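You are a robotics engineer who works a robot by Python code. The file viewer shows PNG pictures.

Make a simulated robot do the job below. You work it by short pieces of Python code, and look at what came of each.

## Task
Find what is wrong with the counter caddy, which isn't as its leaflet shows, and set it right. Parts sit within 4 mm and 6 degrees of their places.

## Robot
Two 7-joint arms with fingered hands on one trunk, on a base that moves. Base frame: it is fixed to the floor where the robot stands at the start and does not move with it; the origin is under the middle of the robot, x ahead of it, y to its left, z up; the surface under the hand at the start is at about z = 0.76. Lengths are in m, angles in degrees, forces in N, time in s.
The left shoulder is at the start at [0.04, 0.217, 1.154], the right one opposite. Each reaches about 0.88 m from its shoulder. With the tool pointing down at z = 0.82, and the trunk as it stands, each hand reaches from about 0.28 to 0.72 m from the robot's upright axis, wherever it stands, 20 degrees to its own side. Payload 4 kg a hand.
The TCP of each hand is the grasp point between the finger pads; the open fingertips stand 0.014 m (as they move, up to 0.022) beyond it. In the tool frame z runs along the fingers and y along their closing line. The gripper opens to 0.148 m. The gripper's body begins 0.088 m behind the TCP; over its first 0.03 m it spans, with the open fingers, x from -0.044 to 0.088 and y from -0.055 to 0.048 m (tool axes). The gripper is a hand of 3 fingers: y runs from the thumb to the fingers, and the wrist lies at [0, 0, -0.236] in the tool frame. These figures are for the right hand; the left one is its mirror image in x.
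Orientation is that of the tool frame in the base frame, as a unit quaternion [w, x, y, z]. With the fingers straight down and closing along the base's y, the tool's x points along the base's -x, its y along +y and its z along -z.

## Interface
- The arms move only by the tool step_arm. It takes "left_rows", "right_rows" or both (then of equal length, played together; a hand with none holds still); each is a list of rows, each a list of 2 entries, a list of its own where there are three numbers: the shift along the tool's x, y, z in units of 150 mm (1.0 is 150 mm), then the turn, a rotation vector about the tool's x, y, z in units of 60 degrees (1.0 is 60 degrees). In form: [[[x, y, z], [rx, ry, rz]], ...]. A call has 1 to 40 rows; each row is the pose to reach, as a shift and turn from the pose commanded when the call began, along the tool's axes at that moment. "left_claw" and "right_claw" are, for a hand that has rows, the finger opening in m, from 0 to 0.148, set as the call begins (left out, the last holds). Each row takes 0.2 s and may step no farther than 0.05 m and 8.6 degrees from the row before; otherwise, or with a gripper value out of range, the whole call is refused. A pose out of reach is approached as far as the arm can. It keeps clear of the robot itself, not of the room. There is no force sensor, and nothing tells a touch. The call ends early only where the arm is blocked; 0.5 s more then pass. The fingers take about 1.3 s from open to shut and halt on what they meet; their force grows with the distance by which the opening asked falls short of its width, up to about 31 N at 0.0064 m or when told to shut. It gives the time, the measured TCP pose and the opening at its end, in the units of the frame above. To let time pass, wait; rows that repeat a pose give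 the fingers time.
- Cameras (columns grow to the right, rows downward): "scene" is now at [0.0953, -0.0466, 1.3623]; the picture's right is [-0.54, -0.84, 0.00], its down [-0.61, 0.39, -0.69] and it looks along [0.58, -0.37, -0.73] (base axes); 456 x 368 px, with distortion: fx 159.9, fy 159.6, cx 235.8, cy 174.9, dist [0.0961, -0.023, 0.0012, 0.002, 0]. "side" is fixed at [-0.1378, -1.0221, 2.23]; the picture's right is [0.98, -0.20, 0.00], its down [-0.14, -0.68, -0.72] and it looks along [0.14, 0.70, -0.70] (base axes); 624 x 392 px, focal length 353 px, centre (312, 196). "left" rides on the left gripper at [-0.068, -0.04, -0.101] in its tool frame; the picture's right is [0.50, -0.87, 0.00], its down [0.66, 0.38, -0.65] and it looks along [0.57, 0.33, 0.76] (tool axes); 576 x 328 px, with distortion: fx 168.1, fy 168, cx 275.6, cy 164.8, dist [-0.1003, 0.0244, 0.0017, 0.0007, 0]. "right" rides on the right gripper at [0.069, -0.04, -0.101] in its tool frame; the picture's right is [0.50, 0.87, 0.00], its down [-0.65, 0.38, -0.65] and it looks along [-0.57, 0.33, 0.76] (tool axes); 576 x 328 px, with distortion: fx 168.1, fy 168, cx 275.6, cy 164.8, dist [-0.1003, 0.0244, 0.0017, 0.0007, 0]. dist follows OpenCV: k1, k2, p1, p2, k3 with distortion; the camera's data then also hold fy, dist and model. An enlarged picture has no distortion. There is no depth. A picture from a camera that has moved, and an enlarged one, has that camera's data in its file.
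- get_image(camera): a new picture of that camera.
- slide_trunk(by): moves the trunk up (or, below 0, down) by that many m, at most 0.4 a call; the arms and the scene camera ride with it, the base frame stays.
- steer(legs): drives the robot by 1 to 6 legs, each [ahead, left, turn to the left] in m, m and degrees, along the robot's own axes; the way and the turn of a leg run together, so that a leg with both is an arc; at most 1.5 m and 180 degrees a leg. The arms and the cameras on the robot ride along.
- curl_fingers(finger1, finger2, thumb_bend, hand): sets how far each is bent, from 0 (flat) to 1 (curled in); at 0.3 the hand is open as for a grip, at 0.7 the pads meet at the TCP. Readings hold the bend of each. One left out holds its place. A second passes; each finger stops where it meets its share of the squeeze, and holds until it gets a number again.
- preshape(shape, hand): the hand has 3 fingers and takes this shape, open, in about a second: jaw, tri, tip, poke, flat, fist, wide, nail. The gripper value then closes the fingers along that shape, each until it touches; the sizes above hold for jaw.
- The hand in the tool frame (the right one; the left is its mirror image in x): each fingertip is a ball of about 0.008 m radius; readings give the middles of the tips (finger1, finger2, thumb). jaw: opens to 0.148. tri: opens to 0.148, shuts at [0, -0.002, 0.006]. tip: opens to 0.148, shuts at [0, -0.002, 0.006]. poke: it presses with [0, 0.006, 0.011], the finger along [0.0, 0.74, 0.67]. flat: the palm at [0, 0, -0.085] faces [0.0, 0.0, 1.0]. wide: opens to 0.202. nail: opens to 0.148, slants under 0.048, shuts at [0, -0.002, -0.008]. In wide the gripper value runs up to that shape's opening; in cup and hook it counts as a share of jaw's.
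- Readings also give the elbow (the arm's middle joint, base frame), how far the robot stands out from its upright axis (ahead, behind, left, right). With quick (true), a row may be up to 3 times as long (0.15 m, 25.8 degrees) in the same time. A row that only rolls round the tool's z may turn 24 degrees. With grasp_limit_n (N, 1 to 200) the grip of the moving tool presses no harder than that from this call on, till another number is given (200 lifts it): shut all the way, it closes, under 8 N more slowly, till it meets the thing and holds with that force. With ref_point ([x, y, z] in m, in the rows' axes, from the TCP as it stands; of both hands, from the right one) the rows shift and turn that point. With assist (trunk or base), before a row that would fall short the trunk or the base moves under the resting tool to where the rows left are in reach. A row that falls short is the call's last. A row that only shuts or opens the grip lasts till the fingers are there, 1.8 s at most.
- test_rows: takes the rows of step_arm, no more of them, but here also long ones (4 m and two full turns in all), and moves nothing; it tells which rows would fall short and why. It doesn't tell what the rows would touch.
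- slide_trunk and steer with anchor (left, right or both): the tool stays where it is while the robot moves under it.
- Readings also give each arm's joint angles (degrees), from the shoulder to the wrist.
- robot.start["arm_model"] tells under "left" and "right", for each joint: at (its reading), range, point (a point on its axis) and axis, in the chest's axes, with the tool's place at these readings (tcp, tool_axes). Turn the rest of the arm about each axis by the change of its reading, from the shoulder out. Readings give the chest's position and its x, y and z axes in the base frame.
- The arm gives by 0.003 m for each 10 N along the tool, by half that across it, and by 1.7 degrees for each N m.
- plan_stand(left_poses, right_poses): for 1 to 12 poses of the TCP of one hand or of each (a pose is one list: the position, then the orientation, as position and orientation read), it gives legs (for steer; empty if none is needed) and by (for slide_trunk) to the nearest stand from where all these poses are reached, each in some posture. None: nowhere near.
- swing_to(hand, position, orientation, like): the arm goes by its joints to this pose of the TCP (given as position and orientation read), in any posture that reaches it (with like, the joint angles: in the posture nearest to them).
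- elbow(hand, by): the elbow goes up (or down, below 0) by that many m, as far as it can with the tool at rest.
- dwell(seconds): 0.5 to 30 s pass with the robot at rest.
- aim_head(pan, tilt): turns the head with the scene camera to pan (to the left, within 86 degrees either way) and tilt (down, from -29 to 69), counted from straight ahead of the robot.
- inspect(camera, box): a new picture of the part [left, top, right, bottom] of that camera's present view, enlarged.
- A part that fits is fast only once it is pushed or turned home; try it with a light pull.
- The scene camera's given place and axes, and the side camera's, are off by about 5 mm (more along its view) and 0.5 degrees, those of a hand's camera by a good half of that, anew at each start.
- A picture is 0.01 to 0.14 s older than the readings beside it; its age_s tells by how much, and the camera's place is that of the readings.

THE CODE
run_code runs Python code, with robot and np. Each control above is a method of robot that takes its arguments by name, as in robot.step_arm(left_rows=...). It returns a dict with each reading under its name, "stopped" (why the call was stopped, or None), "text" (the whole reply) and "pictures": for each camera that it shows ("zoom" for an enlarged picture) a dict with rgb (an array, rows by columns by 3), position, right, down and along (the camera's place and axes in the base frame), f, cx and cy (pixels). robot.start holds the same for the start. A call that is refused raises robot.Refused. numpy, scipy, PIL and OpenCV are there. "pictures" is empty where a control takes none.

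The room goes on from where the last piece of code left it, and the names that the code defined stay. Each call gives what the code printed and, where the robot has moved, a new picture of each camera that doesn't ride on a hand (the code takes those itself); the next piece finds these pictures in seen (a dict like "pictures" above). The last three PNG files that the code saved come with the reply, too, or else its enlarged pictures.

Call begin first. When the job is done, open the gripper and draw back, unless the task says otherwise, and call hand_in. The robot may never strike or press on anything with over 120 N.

Request:
begin()

```text
The code runs in /workdir/runs/start0.
clock: 0.0
left_position: [0.4517, 0.0245, 1.0385]
left_orientation: [0.0, 0.0, 1.0, 0.001]
left_grip_width: 0.1478
left_shape: jaw
left_bend: [0.3, 0.3, 0.3]
left_fingertips: [[-0.0716, 0.0413, 0.0055], [0.0702, 0.0412, 0.0059], [-0.0002, -0.0816, 0.0061]]
left_joint angles: [107.5, 17.4, -91.0, 99.7, -109.4, 111.4, -43.8]
left_elbow: [0.3818, 0.2962, 1.2567]
right_position: [0.423, -0.3062, 1.1101]
right_orientation: [-0.001, 0.0, 1.0, 0.001]
right_grip_width: 0.1479
right_shape: jaw
right_bend: [0.3, 0.3, 0.3]
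right_fingertips: [[0.0709, 0.0411, 0.0064], [-0.0705, 0.0401, 0.006], [0.0008, -0.0824, 0.0056]]
right_joint angles: [111.8, 56.0, -82.4, 107.7, -125.4, 142.3, 90.4]
right_elbow: [0.2505, -0.502, 1.2407]
trunk travel left (down, up): [-0.325, 0.181]
robot x, y, heading: [0.0013, -0.0015, 0.0]
stands out: [0.547, 0.276, 0.35, 0.575]
chest position: [0.0057, -0.0014, 1.1532]
chest axes: [[1.0, 0.0, -0.0044], [0.0, 1.0, 0.0013], [0.0044, -0.0013, 1.0]]
head pan, tilt: [-32.9, 46.4]
at 0 s; pictures: scene, side
```

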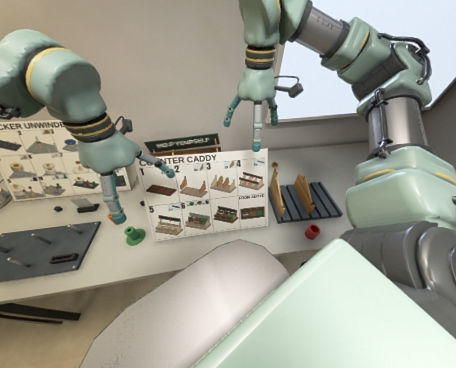

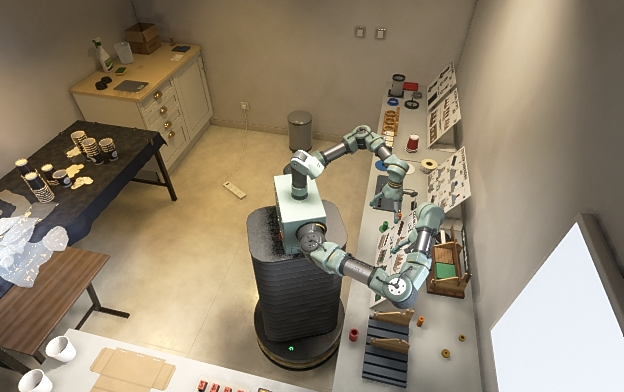

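```python
print(robot.start.keys())
print(robot.start['arm_model'])
from PIL import Image
def save(p,name,scale=1):
    im=Image.fromarray(p['rgb'].astype(np.uint8))
    if scale!=1: im=im.resize((int(im.width*scale),int(im.height*scale)),Image.LANCZOS)
    im.save(name)
r=robot.inspect(camera='scene',box=[135,140,275,245]); print(r['text']); save(r['pictures']['zoom'],'a.png')
r=robot.inspect(camera='side',box=[400,210,500,310]); save(r['pictures']['zoom'],'b.png')
r=robot.inspect(camera='side',box=[330,180,490,392]); save(r['pictures']['zoom'],'c.png')
print({k:v for k,v in r['pictures']['zoom'].items() if k!='rgb'}, r['pictures']['zoom']['rgb'].shape)
```

```text
dict_keys(['stopped', 'text', 'clock', 'left_position', 'left_orientation', 'left_grip_width', 'left_shape', 'left_bend', 'left_fingertips', 'left_joint angles', 'left_elbow', 'right_position', 'right_orientation', 'right_grip_width', 'right_shape', 'right_bend', 'right_fingertips', 'right_joint angles', 'right_elbow', 'trunk travel left (down, up)', 'robot x, y, heading', 'stands out', 'chest position', 'chest axes', 'head pan, tilt', 'pictures', 'arm_model'])
{'left': {'at': [107.46, 17.37, -90.96, 99.71, -109.41, 111.45, -43.85], 'range': [[-66.0, 170.0], [-23.0, 147.0], [-147.0, 147.0], [2.0, 144.0], [-164.0, 164.0], [-164.0, 164.0], [-172.0, 172.0]], 'point': [[0.0349, 0.1479, 0.0008], [0.0349, 0.2181, 0.0007], [0.1345, 0.2508, 0.0325], [0.3757, 0.2985, 0.1089], [0.4158, 0.2145, 0.1202], [0.4407, 0.0273, 0.1252], [0.4412, 0.0272, 0.0702]], 'axis': [[0.0, -1.0, 0.0013], [-0.3043, 0.0012, 0.9526], [-0.9092, -0.2988, -0.2901], [0.2995, 0.0147, -0.954], [-0.1318, 0.9909, -0.0261], [0.6197, 0.6005, 0.5054], [-0.0093, 0.0009, 1.0]], 'slides': [False, False, False, False, False, False, False], 'tcp': [0.4429,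 0.0271, -0.1105], 'tool_axes': [[-1.0, -0.0003, -0.0093], [-0.0003, 1.0, -0.0009], [0.0093, -0.0009, -1.0]]}, 'right': {'at': [111.8, 56.03, -82.36, 107.72, -125.42, 142.34, 90.43], 'range': [[-66.0, 170.0], [-23.0, 147.0], [-147.0, 147.0], [2.0, 144.0], [-164.0, 164.0], [-164.0, 164.0], [-172.0, 172.0]], 'point': [[0.0349, -0.1449, 0.0012], [0.0349, -0.2151, 0.0013], [0.0916, -0.3059, 0.0244], [0.2454, -0.5012, 0.0912], [0.3131, -0.4505, 0.132], [0.4114, -0.3031, 0.1974], [0.4118, -0.3032, 0.1424]], 'axis': [[0.0, -1.0, 0.0013], [0.3754, -0.0012, -0.9269], [0.5178, -0.8291, 0.2108], [-0.4743, -0.0731, 0.8773], [0.5205, 0.7804, 0.3464], [-0.0026, 0.8652, -0.5014], [0.0077, -0.0014, -1.0]], 'slides': [False, False, False, False, False, False, False], 'tcp': [0.4132, -0.3034, -0.0382], 'tool_axes': [[-1.0, 0.0, -0.0077], [0.0, 1.0, -0.0014], [0.0077, -0.0014, -1.0]]}}
3.34 times; it has an f, cx and cy of its own
{'position': array([-0.1378, -1.0221,  2.23  ]), 'right': array([ 0.9795, -0.2014,  0.    ]), 'down': array([-0.1407, -0.6839, -0.7158]), 'along': array([ 0.1442,  0.7012, -0.6983]), 'f': 652.7, 'cx': 130.8, 'cy': 29.6, 'age_s': 0.093} (392, 624, 3)
at 0 s; pictures: a.png, b.png, c.png
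```

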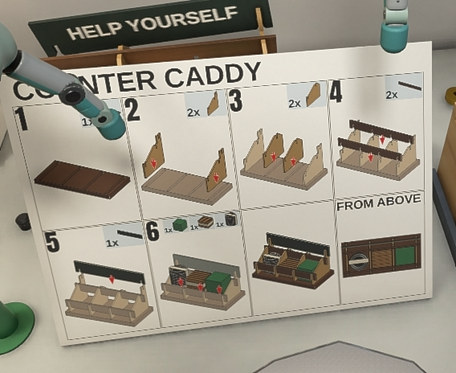

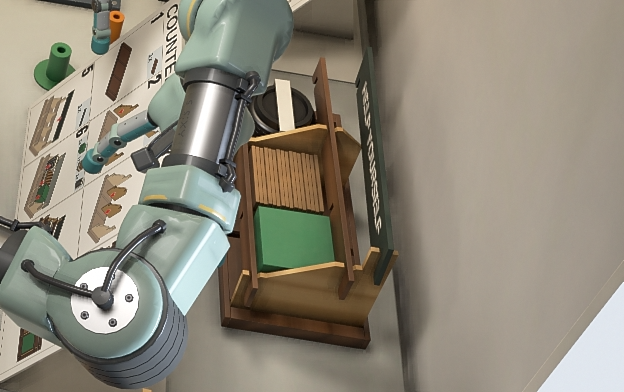

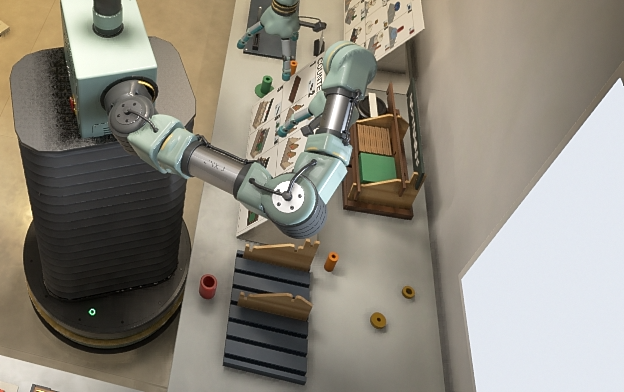

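```python
for c in ['left','right']:
    r=robot.get_image(camera=c); save(r['pictures'][c],c+'.png',2)
    print({k:v for k,v in r['pictures'][c].items() if k!='rgb'})
r=robot.inspect(camera='scene',box=[205,190,270,238]); save(r['pictures']['zoom'],'a.png',2)
```

```text
{'position': array([ 0.5205, -0.0154,  1.1409]), 'right': array([-0.5005, -0.8658, -0.0017]), 'down': array([-0.6559,  0.3778,  0.6535]), 'along': array([-0.5652,  0.3282, -0.7569]), 'f': 168.1, 'cx': 275.6, 'cy': 164.8, 'fy': 168.0, 'dist': array([-0.1003,  0.0244,  0.0017,  0.0007,  0.    ]), 'model': 'radial', 'age_s': 0.094}
{'position': array([ 0.3536, -0.3442,  1.2117]), 'right': array([-0.5002,  0.8659,  0.002 ]), 'down': array([0.655 , 0.3768, 0.655 ]), 'along': array([ 0.5664,  0.3289, -0.7556]), 'f': 168.1, 'cx': 275.6, 'cy': 164.8, 'fy': 168.0, 'dist': array([-0.1003,  0.0244,  0.0017,  0.0007,  0.    ]), 'model': 'radial', 'age_s': 0.083}
at 0 s; pictures: left.png, right.png, a.png
```

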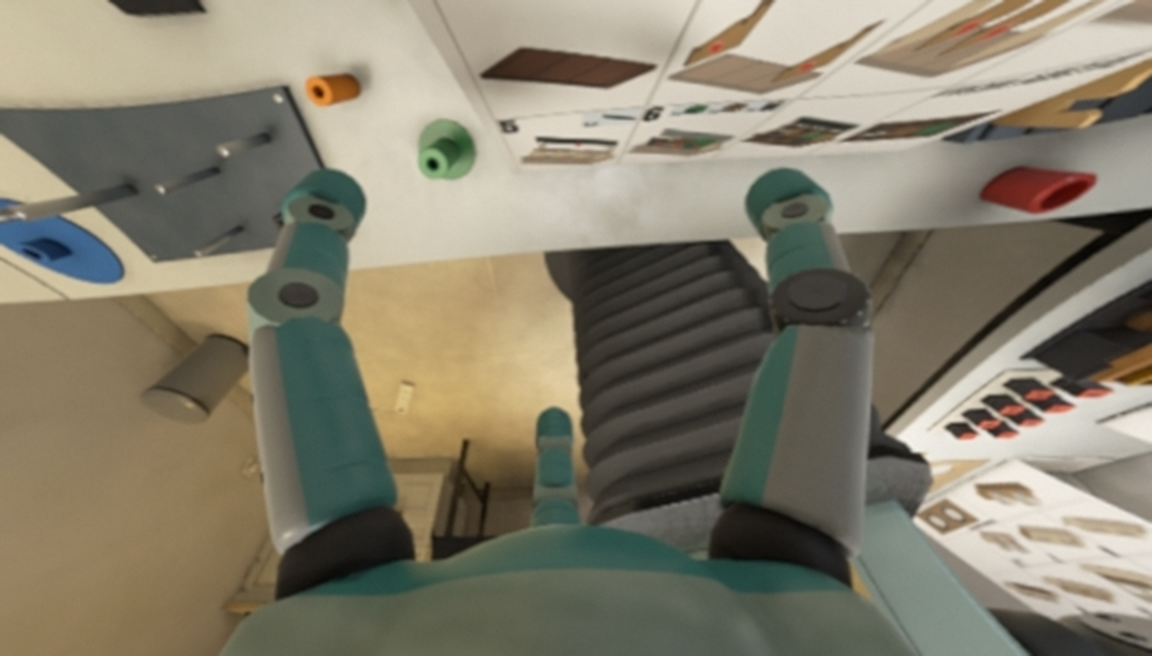

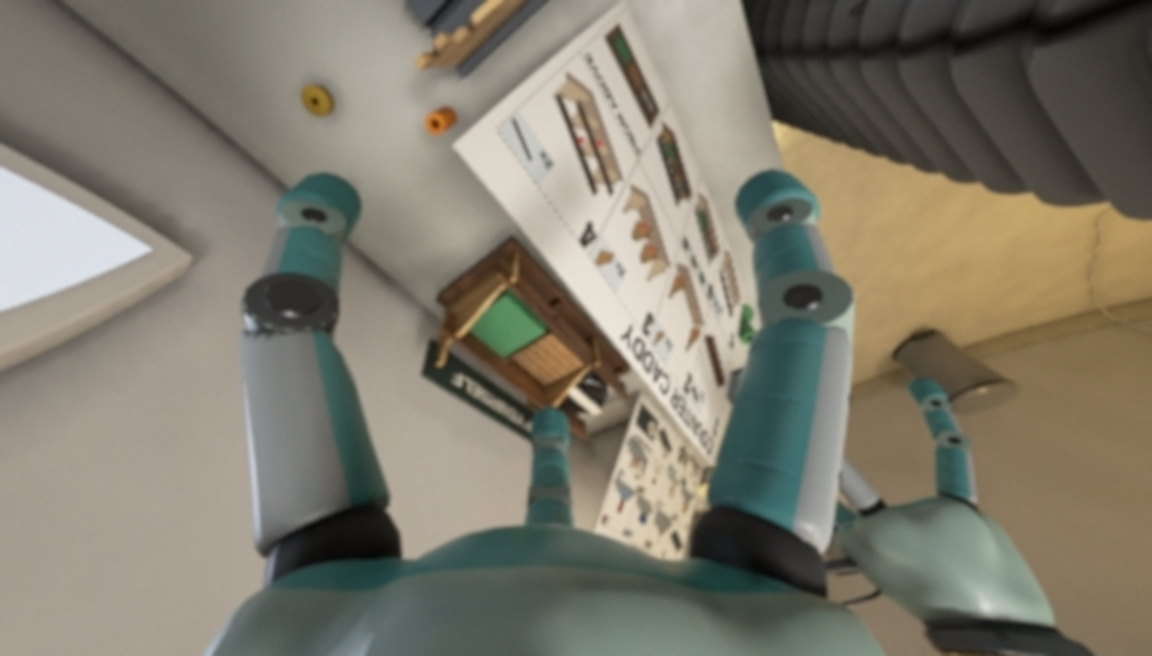

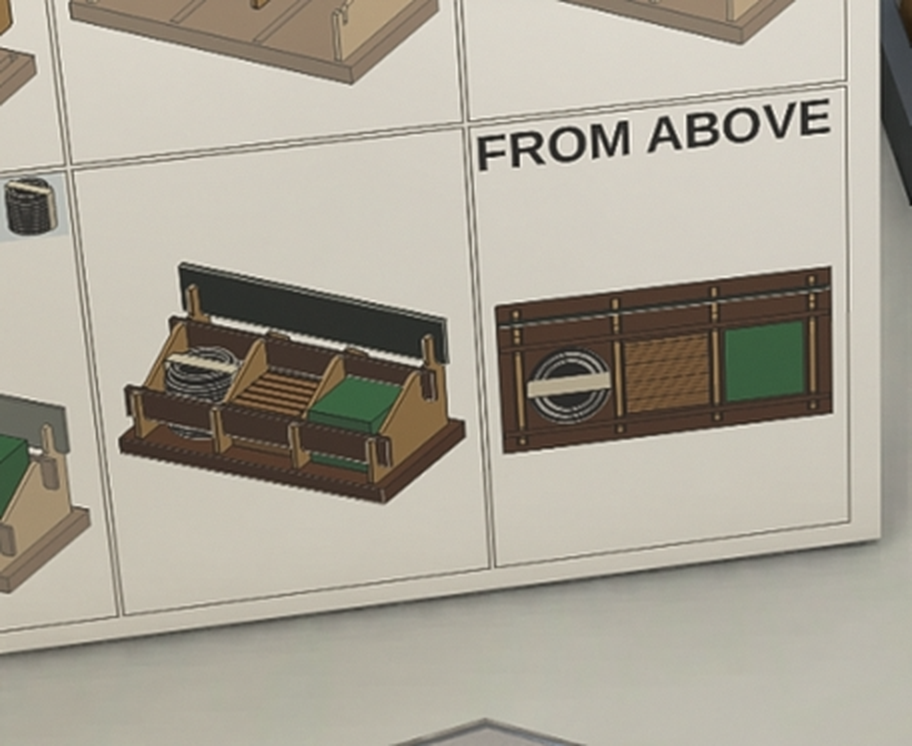

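```python
def zoom(cam,box,name,scale=2):
    r=robot.inspect(camera=cam,box=box); p=r['pictures']['zoom']; save(p,name,scale); return p
zoom('scene',[140,163,205,210],'a.png')
zoom('scene',[203,158,268,203],'b.png')
zoom('scene',[147,200,212,245],'c.png')
```

```text
at 0 s; pictures: a.png, b.png, c.png
```

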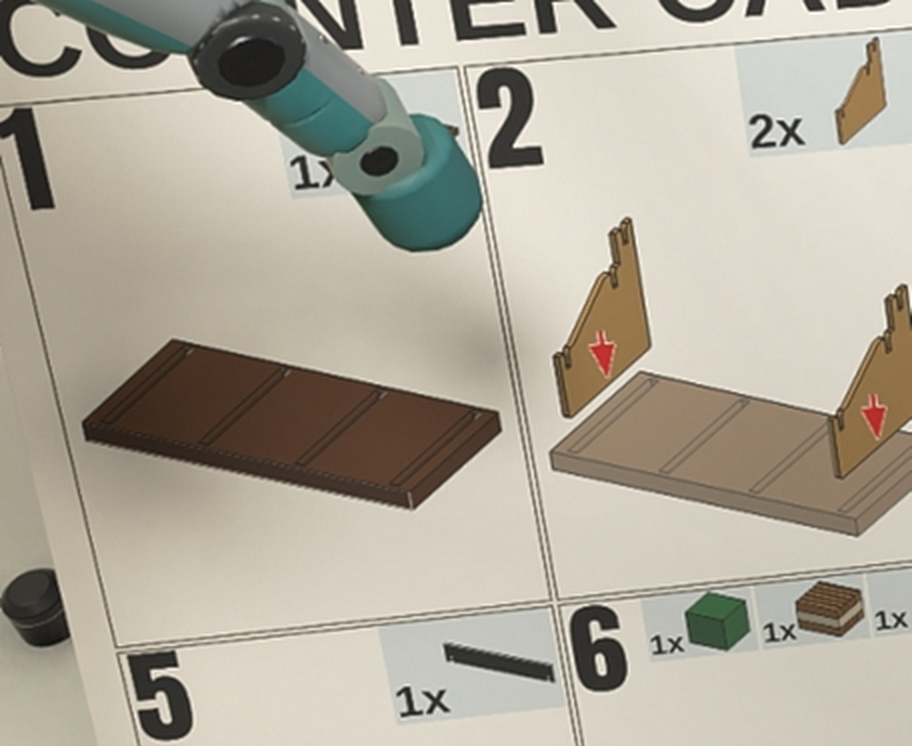

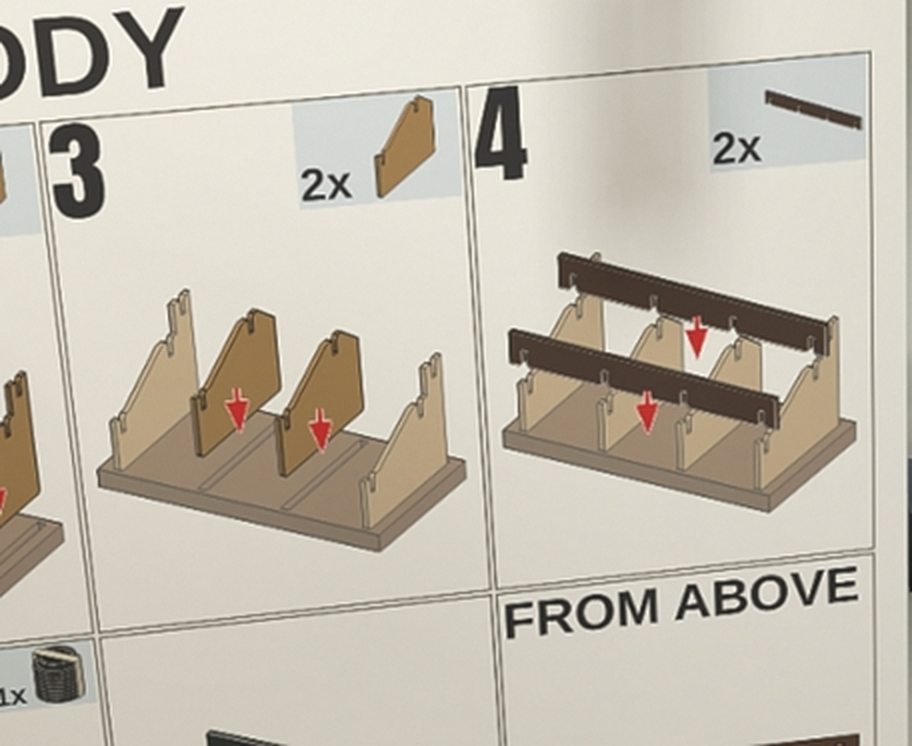

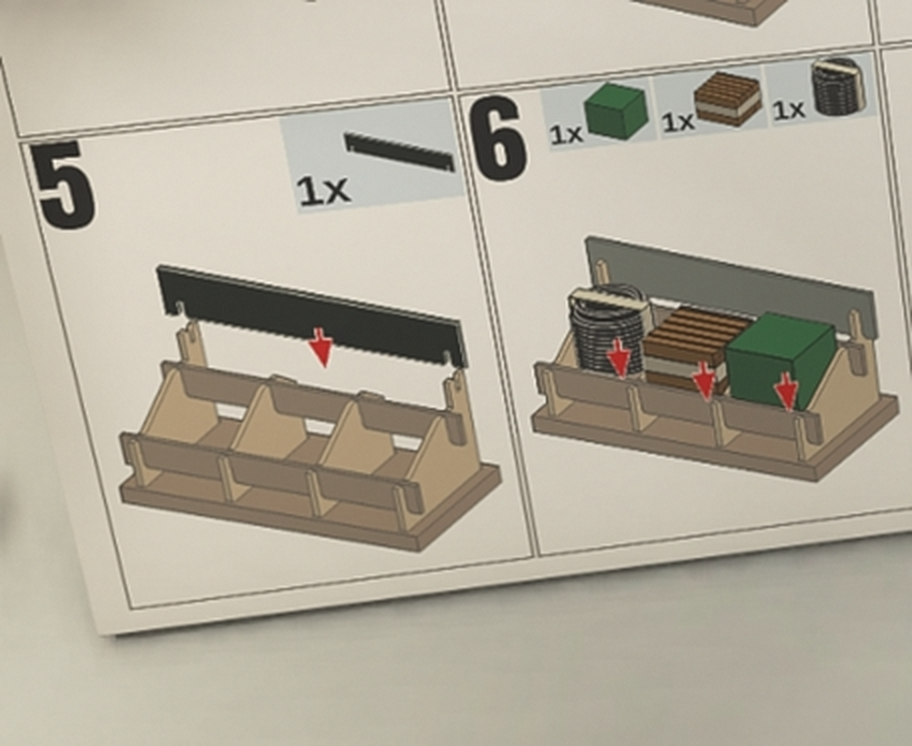

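```python
zoom('scene',[262,155,350,235],'a.png')
zoom('side',[350,295,430,390],'b.png')
zoom('side',[420,230,485,305],'c.png')
```

```text
at 0 s; pictures: a.png, b.png, c.png
```

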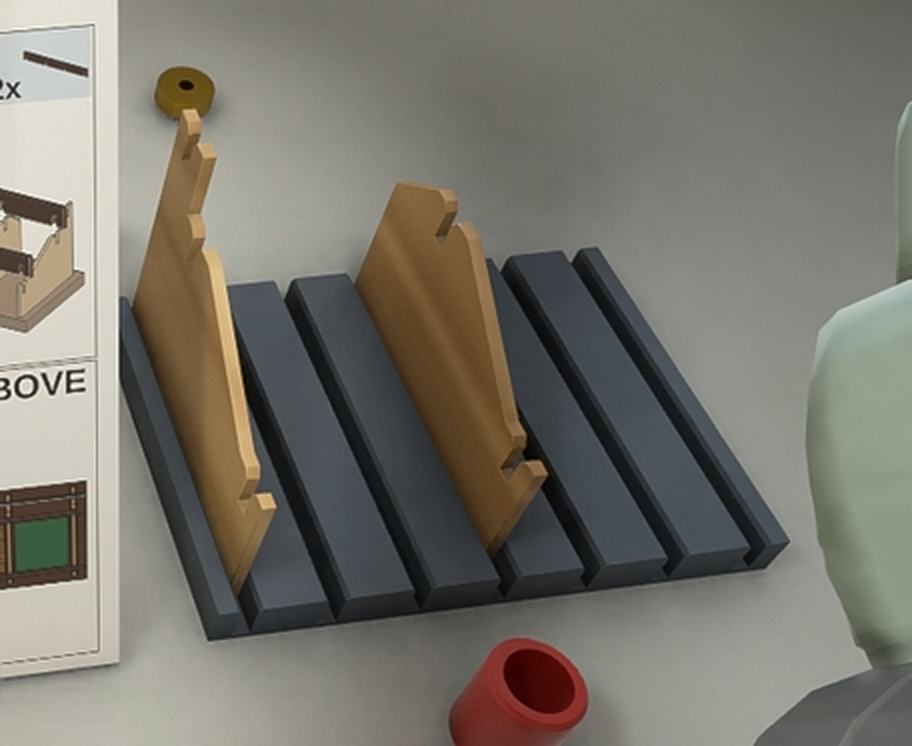

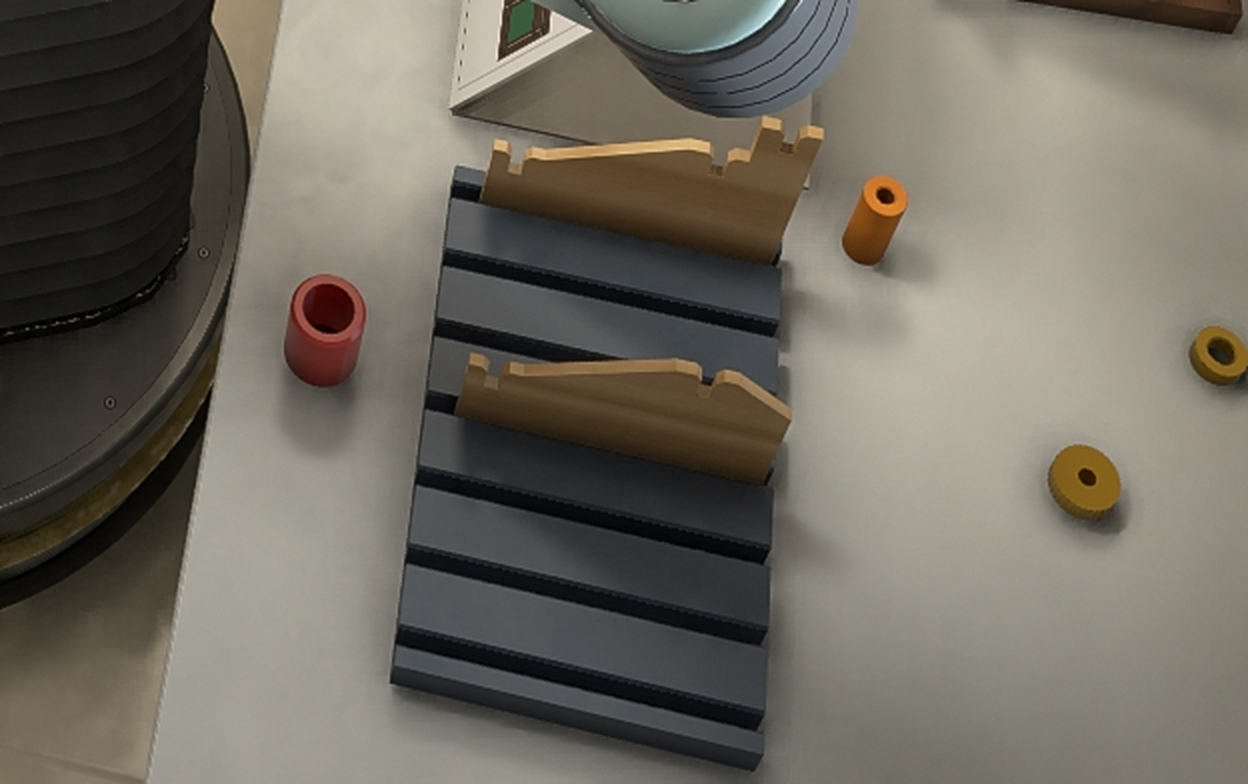

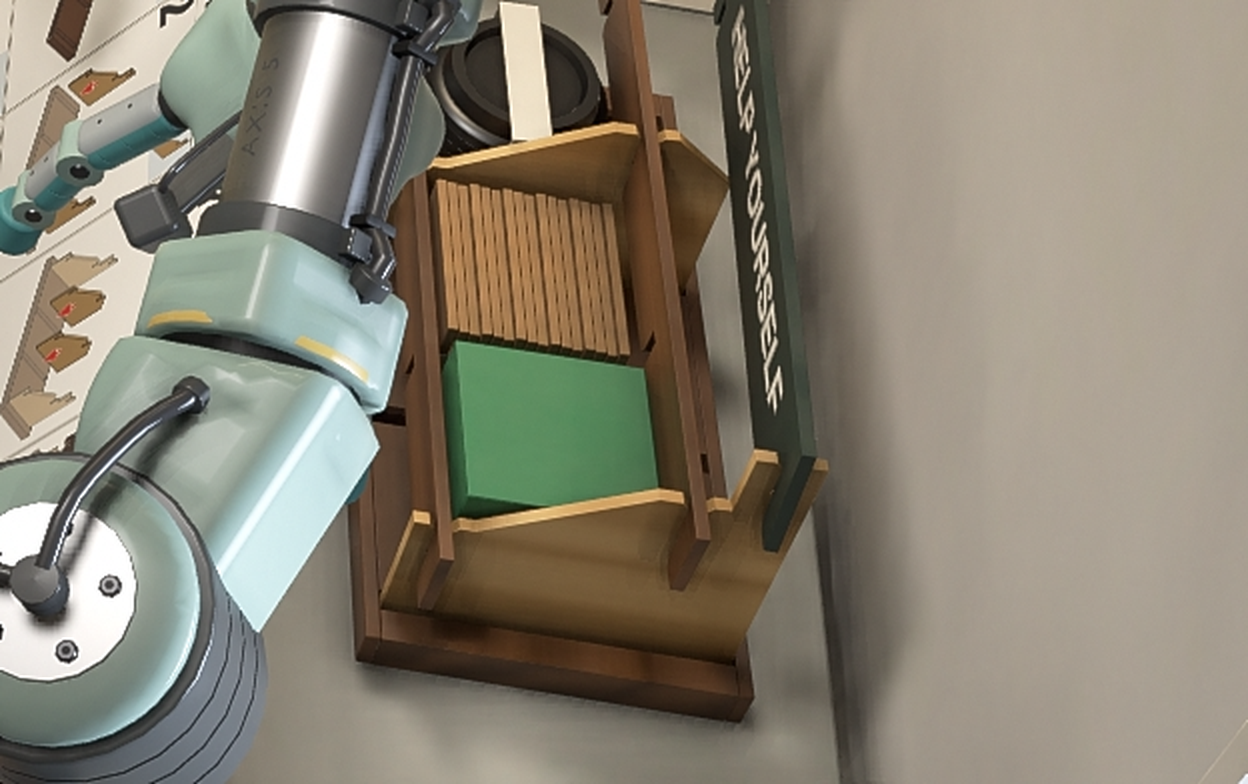

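```python
import cv2, time
from scipy.spatial.transform import Rotation as Rot
def ray(p,u,v):
    if 'dist' in p and p['dist'] is not None and np.any(p['dist']):
        K=np.array([[p['f'],0,p['cx']],[0,p.get('fy',p['f']),p['cy']],[0,0,1]])
        x,y=cv2.undistortPointsIter(np.array([[[u,v]]],float),K,np.array(p['dist'],float),None,None,(3,100,1e-9))[0,0]
    else:
        x=(u-p['cx'])/p['f']; y=(v-p['cy'])/p.get('fy',p['f'])
    d=x*np.array(p['right'])+y*np.array(p['down'])+np.array(p['along'])
    return np.array(p['position'],float), d/np.linalg.norm(d)
def onz(p,u,v,z):
    o,d=ray(p,u,v); return o+d*(z-o[2])/d[2]
def proj(p,X):
    X=np.atleast_2d(X)-np.array(p['position'])
    c=np.stack([X@np.array(p['right']),X@np.array(p['down']),X@np.array(p['along'])],1)
    x=c[:,0]/c[:,2]; y=c[:,1]/c[:,2]
    if 'dist' in p and p['dist'] is not None and np.any(p['dist']):
        k1,k2,p1,p2,k3=p['dist']; r2=x*x+y*y; f=1+k1*r2+k2*r2*r2+k3*r2**3
        x,y=x*f+2*p1*x*y+p2*(r2+2*x*x), y*f+p1*(r2+2*y*y)+2*p2*x*y
    return np.stack([p['f']*x+p['cx'],p.get('fy',p['f'])*y+p['cy']],1)
def tri(rays):
    A=np.zeros((3,3));b=np.zeros(3)
    for o,d in rays:
        M=np.eye(3)-np.outer(d,d);A+=M;b+=M@o
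    X=np.linalg.solve(A,b)
    return X,[float(np.linalg.norm(np.cross(X-o,d))) for o,d in rays]
np.set_printoptions(precision=4,suppress=True)
ps=robot.start['pictures']['side']; pc=robot.start['pictures']['scene']
for n,uv in dict(caddyFR=(427,293),caddyBR=(465,298),rackFR=(361,380),rackBR=(407,387),wall=(483,390),edge=(340,340)).items(): print(n,onz(ps,*uv,0.76))
r=robot.slide_trunk(by=0.17); print(r['text'])
r=robot.aim_head(pan=-15,tilt=42)
zoom('scene',[150,110,330,260],'a.png')
```

```text
caddyFR [ 0.5597 -0.2868  0.76  ]
caddyBR [ 0.7199 -0.346   0.76  ]
rackFR [ 0.146  -0.5875  0.76  ]
rackBR [ 0.3113 -0.6471  0.76  ]
wall [ 0.5912 -0.7154  0.76  ]
edge [ 0.1064 -0.4191  0.76  ]
clock: 2.7
left_position: [0.4516, 0.024, 1.2077]
left_orientation: [-0.001, 0.0, 1.0, 0.002]
left_grip_width: 0.1478
left_shape: jaw
left_bend: [0.3, 0.3, 0.3]
left_fingertips: [[-0.0716, 0.0413, 0.0055], [0.0702, 0.0412, 0.0059], [-0.0002, -0.0816, 0.0061]]
left_joint angles: [107.6, 17.3, -90.9, 99.7, -109.3, 111.7, -43.9]
left_elbow: [0.3828, 0.2956, 1.4316]
right_position: [0.4241, -0.3071, 1.2791]
right_orientation: [-0.002, 0.0, 1.0, 0.001]
right_grip_width: 0.1479
right_shape: jaw
right_bend: [0.3, 0.3, 0.3]
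right_fingertips: [[0.0709, 0.0411, 0.0064], [-0.0705, 0.0401, 0.006], [0.0008, -0.0824, 0.0056]]
right_joint angles: [112.2, 56.0, -82.5, 107.5, -125.4, 142.6, 90.1]
right_elbow: [0.249, -0.5021, 1.4108]
trunk travel left (down, up): [-0.495, 0.011]
robot x, y, heading: [0.0013, -0.0015, 0.0]
stands out: [0.547, 0.276, 0.349, 0.576]
chest position: [0.0059, -0.0017, 1.3218]
chest axes: [[1.0, 0.0, -0.0047], [0.0, 1.0, 0.0014], [0.0047, -0.0014, 1.0]]
head pan, tilt: [-32.9, 46.4]
at 4 s; pictures: scene, side, a.png
```

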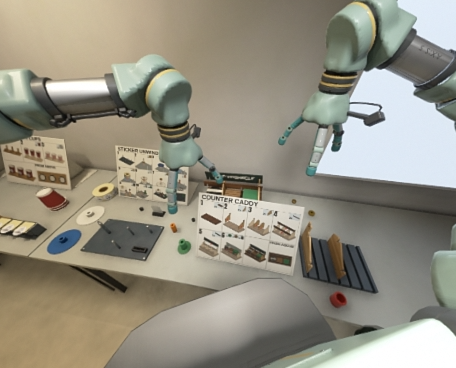

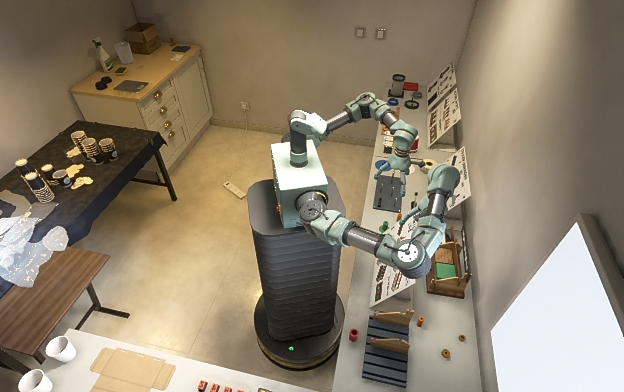

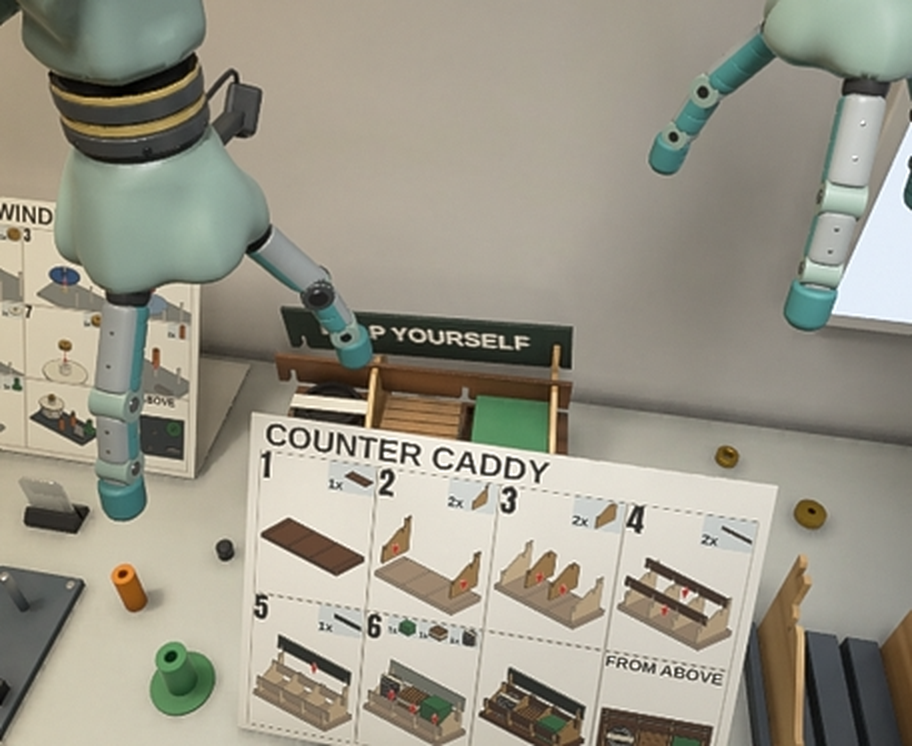

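```python
pA=zoom('scene',[195,160,275,215],'a.png')
pB=zoom('side',[410,205,490,305],'b.png')
pC=zoom('side',[345,190,475,330],'c.png')
for uv in [(340,340),(383,100),(332,385),(360,225)]: print(onz(ps,*uv,0.76))
```

```text
[ 0.1064 -0.4191  0.76  ]
[0.9698 1.4492 0.76  ]
[ 0.0312 -0.5822  0.76  ]
[0.3783 0.1771 0.76  ]
at 4 s; pictures: a.png, b.png, c.png
```

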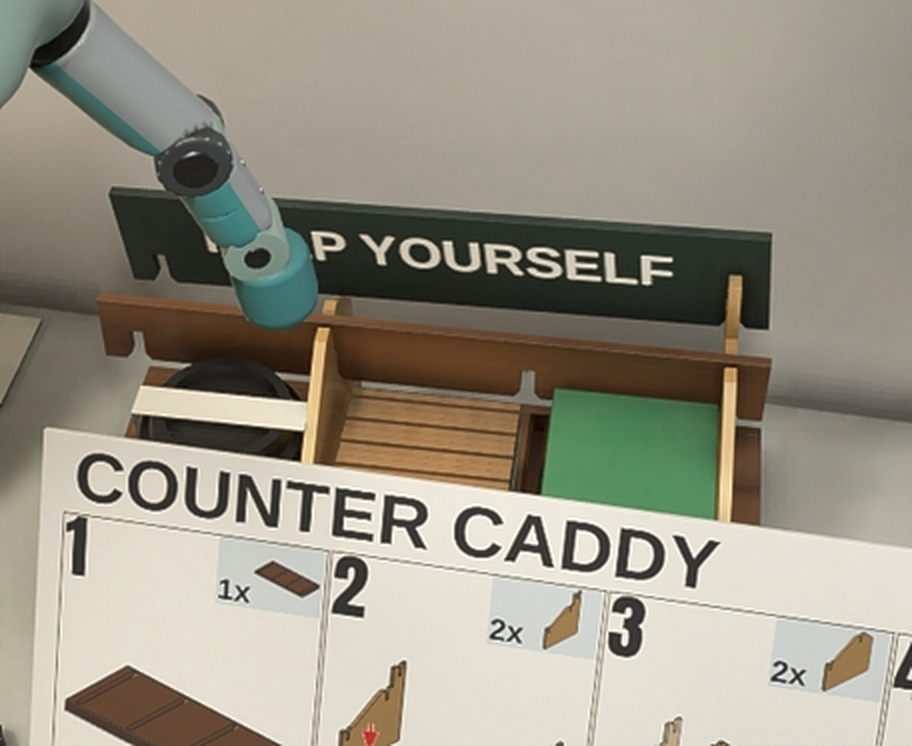

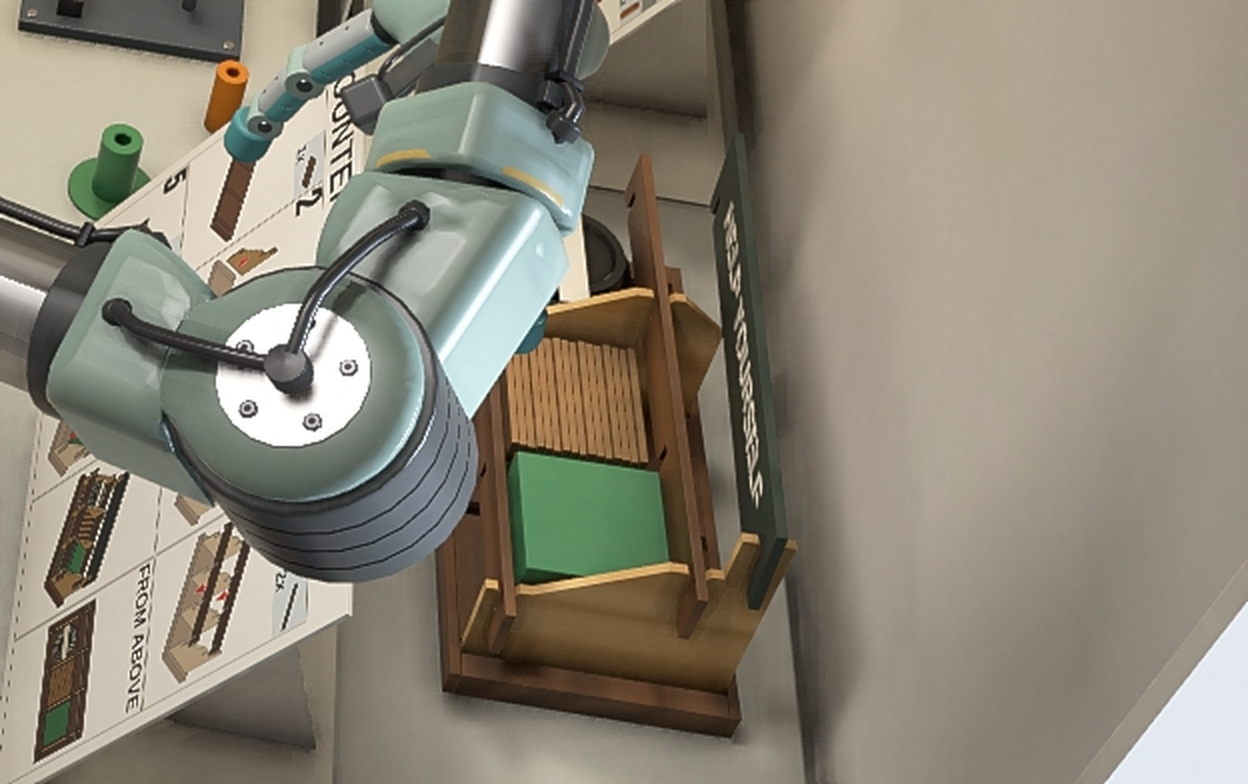

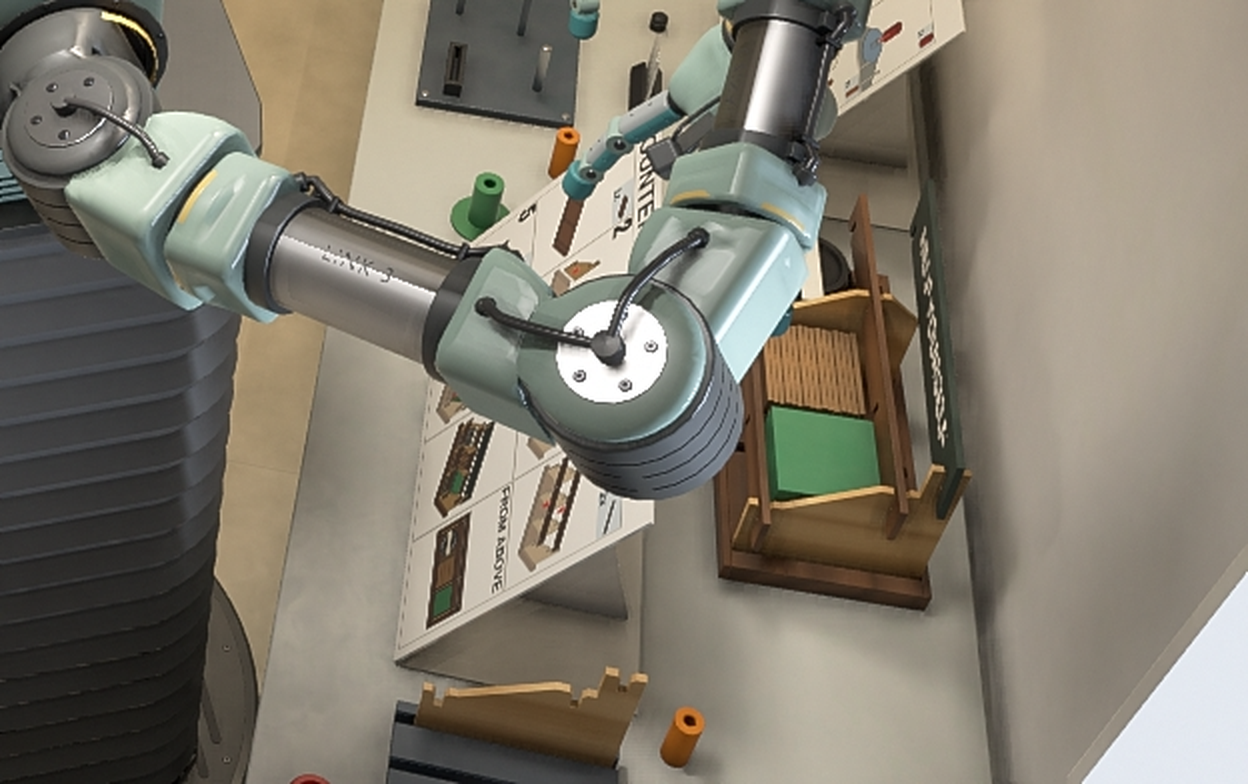

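```python
def R2(p,u,v,s=2): return ray(p,(u+.5)/s-.5,(v+.5)/s-.5)
def Z2(p,u,v,z,s=2): return onz(p,(u+.5)/s-.5,(v+.5)/s-.5,z)
print('hdr TR',tri([R2(pA,773,236),R2(pB,777,540)]))
print('hdr TL',tri([R2(pA,108,192),R2(pB,733,135)]))
print('rear rail TR',tri([R2(pA,771,364),R2(pB,697,600)]))
print('rear rail TL',tri([R2(pA,97,300),R2(pB,640,157)]))
print('green top BL',tri([R2(pA,555,390),R2(pB,660,472)]))
pS=seen['scene']
print('leaflet TR',tri([ray(pS,304.5,208),R2(pB,352,615)]))
print('leaflet BR',tri([ray(pS,292,276),R2(pC,396,662)]))
print('leaflet TL',onz(pA,22,214,1.0), 'BL',onz(pS,197,251,0.76))
print(Z2(pB,443,690,0.76),Z2(pB,738,736,0.76),Z2(pB,805,780,0.76))
```

```text
hdr TR (array([ 0.6882, -0.3314,  0.949 ]), [0.0024664833798232226, 0.002466483379823323])
hdr TL (array([ 0.8373, -0.0327,  0.9167]), [0.004243037737115957, 0.004243037737116182])
rear rail TR (array([ 0.6621, -0.3267,  0.8897]), [0.0019667830126732016, 0.0019667830126731066])
rear rail TL (array([ 0.7897, -0.0175,  0.8888]), [0.0038388871827967886, 0.003838887182796529])
green top BL (array([ 0.6985, -0.229 ,  0.8622]), [0.0007880736559729976, 0.0007880736559727631])
leaflet TR (array([ 0.4046, -0.3727,  1.0272]), [0.0012969527477993358, 0.0012969527477994726])
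leaflet BR (array([ 0.2709, -0.3072,  0.7638]), [0.00031498780483085146, 0.00031498780483090025])
leaflet TL [0.6112 0.0103 1.    ] BL [0.4718 0.0661 0.76  ]
[ 0.5591 -0.2864  0.76  ] [ 0.7154 -0.3493  0.76  ] [ 0.7392 -0.3829  0.76  ]
at 4 s; pictures: none, as the robot has not moved
```

```python
pD=zoom('side',[230,130,400,385],'a.png')
def Rtool(psi,tilt=0,roll=0):
    return Rot.from_euler('z',psi,degrees=True).as_matrix()@np.diag([-1.,1,-1])
def quat(R):
    q=Rot.from_matrix(R).as_quat(); return [float(q[3]),float(q[0]),float(q[1]),float(q[2])]
def Rq(q): return Rot.from_quat([q[1],q[2],q[3],q[0]]).as_matrix()
def pose(p,R): return [float(x) for x in p]+quat(R)
for name,P in dict(hdr=[pose([0.755,-0.18,0.94],Rtool(-112)),pose([0.755,-0.18,1.02],Rtool(-112))],
                   hdr2=[pose([0.755,-0.18,0.94],Rtool(68)),pose([0.755,-0.18,1.02],Rtool(68))],
                   end=[pose([0.77,-0.02,0.87],Rtool(-22)),pose([0.77,-0.02,1.0],Rtool(-22))]).items():
    for h in ['left','right']:
        try:
            r=robot.plan_stand(**{h+'_poses':P}); print(name,h,r['text'])
        except Exception as e: print(name,h,e)
```

```text
hdr left legs: [[0.0, -0.075, 0.0], [0.0, 0.0, -90.0]]
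by: -0.1
hdr right legs: [[0.075, 0.0, 0.0], [0.0, 0.0, 60.0]]
by: 0.0
hdr2 left legs: [[0.0, -0.075, 0.0], [0.0, 0.0, -90.0]]
by: -0.1
hdr2 right legs: [[0.075, 0.0, 0.0], [0.0, 0.0, 60.0]]
by: 0.0
end left legs: [[0.075, 0.15, 0.0], [0.0, 0.0, -90.0]]
by: -0.1
end right legs: [[0.075, 0.0, 0.0], [0.0, 0.0, 60.0]]
by: -0.1
at 4 s; pictures: scene, side, a.png
```

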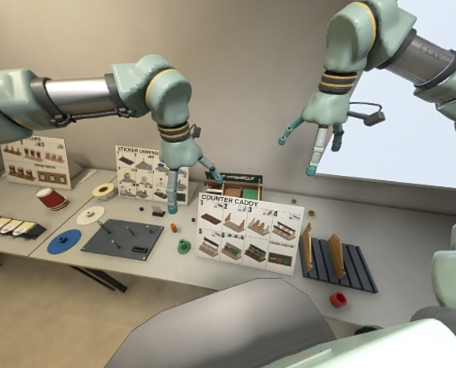

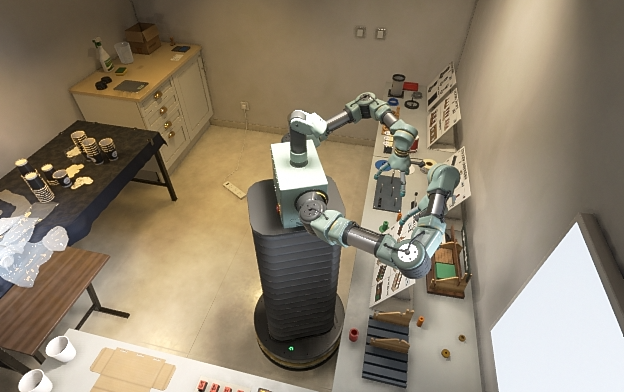

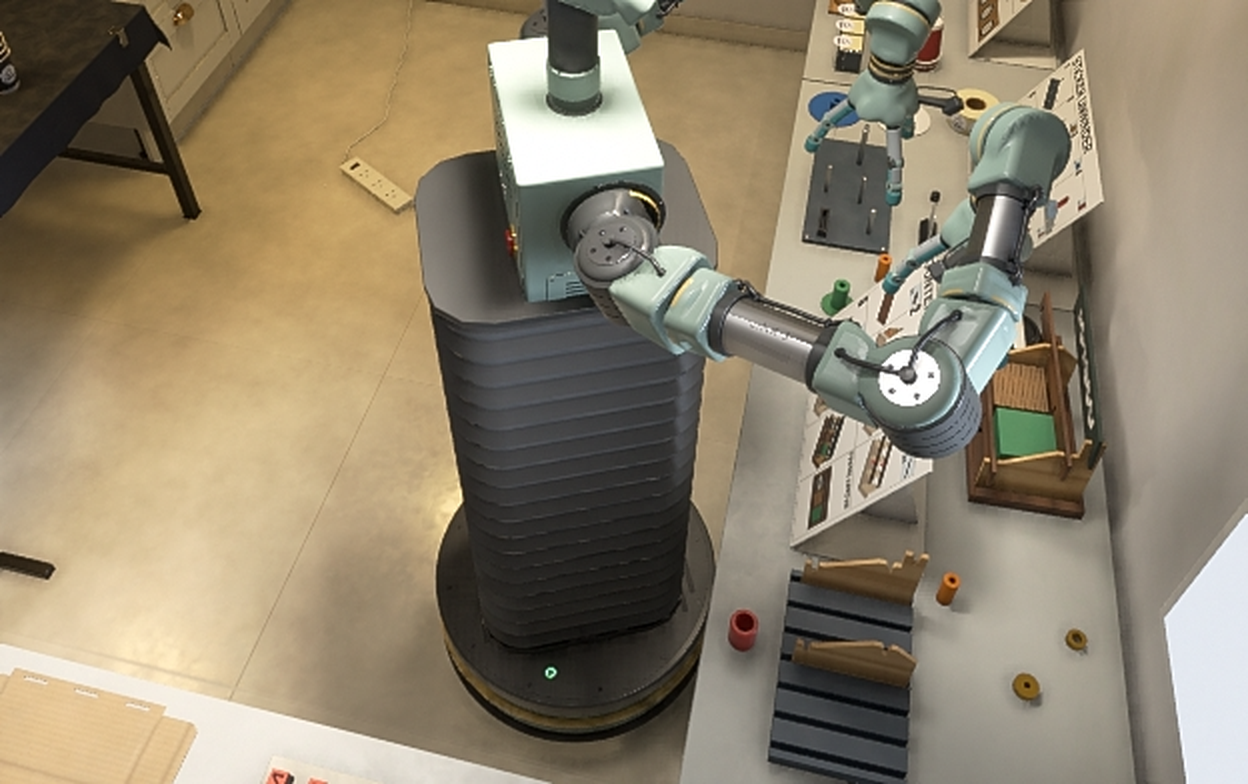

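```python
for z in [1.05,1.1,1.15]:
    print(z,[Z2(pD,u,v,z)[:2].round(3) for u,v in [(418,185),(440,160),(430,300),(455,320),(668,143),(685,155),(717,240)]])
    print('   ',[onz(pS,u,v,z)[:2].round(3) for u,v in [(236,279),(318,287),(136,325),(300,280),(105,367)]])
AM=robot.start['arm_model']
def chest(r): return np.array(r['chest position']),np.array(r['chest axes']).T
def fk(h,q):
    m=AM[h]; R=np.eye(3); t=np.zeros(3); pts=[]; axs=[]
    for i in range(7):
        p=R@np.array(m['point'][i])+t; a=R@np.array(m['axis'][i]); a/=np.linalg.norm(a)
        pts.append(p); axs.append(a)
        Ri=Rot.from_rotvec(a*np.radians(q[i]-m['at'][i])).as_matrix()
        R=Ri@R; t=Ri@(t-p)+p
    return R@np.array(m['tcp'])+t, R@np.array(m['tool_axes']).T, np.array(pts), np.array(axs)
st=robot.dwell(seconds=0.5)
for h in ['left','right']:
    p,R,pts,axs=fk(h,st[h+'_joint angles']); c,C=chest(st)
    print(C@p+c,st[h+'_position'],(C@R).round(2)); print((C@pts.T).T+c)
    print(np.linalg.norm(pts[3]-pts[1]),np.linalg.norm(pts[5]-pts[3]))
    print(fk(h,[90,0,0,2,0,0,0])[2])
```

```text
1.05 [array([-0.192,  0.267]), array([-0.153,  0.319]), array([-0.193,  0.023]), array([-0.161, -0.021]), array([0.22 , 0.285]), array([0.24 , 0.251]), array([0.24 , 0.055])]
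    [array([ 0.241, -0.06 ]), array([ 0.176, -0.252]), array([0.22 , 0.168]), array([ 0.199, -0.217]), array([0.175, 0.213])]
1.1 [array([-0.19 ,  0.212]), array([-0.152,  0.262]), array([-0.19 , -0.021]), array([-0.16 , -0.064]), array([0.205, 0.23 ]), array([0.224, 0.197]), array([0.224, 0.009])]
    [array([ 0.227, -0.056]), array([ 0.169, -0.229]), array([0.209, 0.149]), array([ 0.19 , -0.198]), array([0.168, 0.188])]
1.15 [array([-0.187,  0.158]), array([-0.151,  0.206]), array([-0.188, -0.066]), array([-0.159, -0.106]), array([0.19 , 0.175]), array([0.208, 0.143]), array([ 0.208, -0.036])]
    [array([ 0.214, -0.052]), array([ 0.162, -0.205]), array([0.198, 0.129]), array([ 0.18 , -0.178]), array([0.161, 0.164])]
[0.4469 0.0254 1.2118] [0.4518, 0.024, 1.2083] [[-1. -0.  0.]
 [-0.  1.  0.]
 [-0.  0. -1.]]
[[0.0405 0.1463 1.3226]
 [0.0405 0.2165 1.3226]
 [0.1402 0.249  1.3545]
 [0.3814 0.2963 1.4309]
 [0.4214 0.2123 1.4423]
 [0.4459 0.025  1.4475]
 [0.4461 0.0251 1.3925]]
0.36649153245918165 0.27935664946360544
[[0.0349 0.1479 0.0008]
 [0.0349 0.2181 0.0007]
 [0.1444 0.2181 0.0012]
 [0.4    0.218  0.0324]
 [0.4899 0.2179 0.0059]
 [0.6787 0.2179 0.0133]
 [0.7337 0.2179 0.0154]]
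[ 0.4182 -0.3047  1.2839] [0.4239, -0.3066, 1.2803] [[-1. -0.  0.]
 [-0.  1.  0.]
 [-0.  0. -1.]]
[[ 0.0405 -0.1465  1.3227]
 [ 0.0405 -0.2167  1.3227]
 [ 0.0973 -0.3074  1.3459]
 [ 0.2514 -0.5024  1.4129]
 [ 0.3193 -0.452   1.4538]
 [ 0.4181 -0.305   1.5195]
 [ 0.4181 -0.305   1.4645]]
0.36639523424147524 0.2794244936208777
[[ 0.0349 -0.1449  0.0012]
 [ 0.0349 -0.2151  0.0013]
 [ 0.1444 -0.2151  0.0018]
 [ 0.3999 -0.215   0.033 ]
 [ 0.49   -0.2151  0.0063]
 [ 0.6787 -0.2151  0.0138]
 [ 0.7337 -0.2151  0.016 ]]
at 4 s; pictures: scene, side
```

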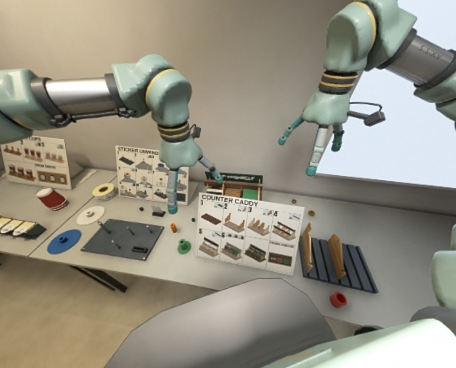

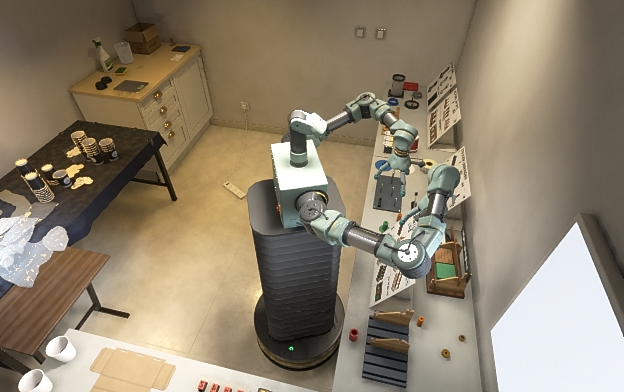

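```python
S={}
def upd(r):
    for k,v in r.items():
        if k not in('pictures','text'): S[k]=v
    if r.get('stopped'): print('STOPPED:',r['stopped'])
    return r
upd(st)
a=np.radians(-24.8); Dt=np.array([np.cos(a),np.sin(a),0]); Lt=np.array([-np.sin(a),np.cos(a),0])
r=upd(robot.steer(legs=[[0.17*Lt[0],0.17*Lt[1],0],[0,0,20]])); print(r['text'])
r=upd(robot.aim_head(pan=-50,tilt=55))
r=robot.get_image(camera='right'); save(r['pictures']['right'],'a.png',2)
r=robot.get_image(camera='left'); save(r['pictures']['left'],'b.png',2)
```

```text
clock: 7.2
left_position: [0.4885, 0.3326, 1.2092]
left_orientation: [-0.001, -0.175, 0.985, 0.002]
left_grip_width: 0.1478
left_shape: jaw
left_bend: [0.3, 0.3, 0.3]
left_fingertips: [[-0.0716, 0.0413, 0.0055], [0.0702, 0.0412, 0.0059], [-0.0002, -0.0816, 0.0061]]
left_joint angles: [107.7, 17.3, -90.9, 99.5, -109.2, 111.8, -44.1]
left_elbow: [0.3273, 0.5654, 1.4283]
right_position: [0.5749, 0.011, 1.2799]
right_orientation: [-0.003, -0.174, 0.985, 0.0]
right_grip_width: 0.1479
right_shape: jaw
right_bend: [0.3, 0.3, 0.3]
right_fingertips: [[0.0709, 0.0411, 0.0064], [-0.0705, 0.0401, 0.006], [0.0008, -0.0824, 0.0056]]
right_joint angles: [112.3, 55.9, -82.6, 107.4, -125.4, 142.7, 90.0]
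right_elbow: [0.479, -0.2293, 1.4108]
trunk travel left (down, up): [-0.492, 0.013]
robot x, y, heading: [0.0706, 0.1553, 19.9]
stands out: [0.547, 0.276, 0.349, 0.575]
chest position: [0.0791, 0.1543, 1.3215]
chest axes: [[0.9393, 0.3431, -0.0048], [-0.3431, 0.9393, 0.0016], [0.005, 0.0002, 1.0]]
head pan, tilt: [-15.0, 42.0]
at 9 s; pictures: scene, side, a.png, b.png
```

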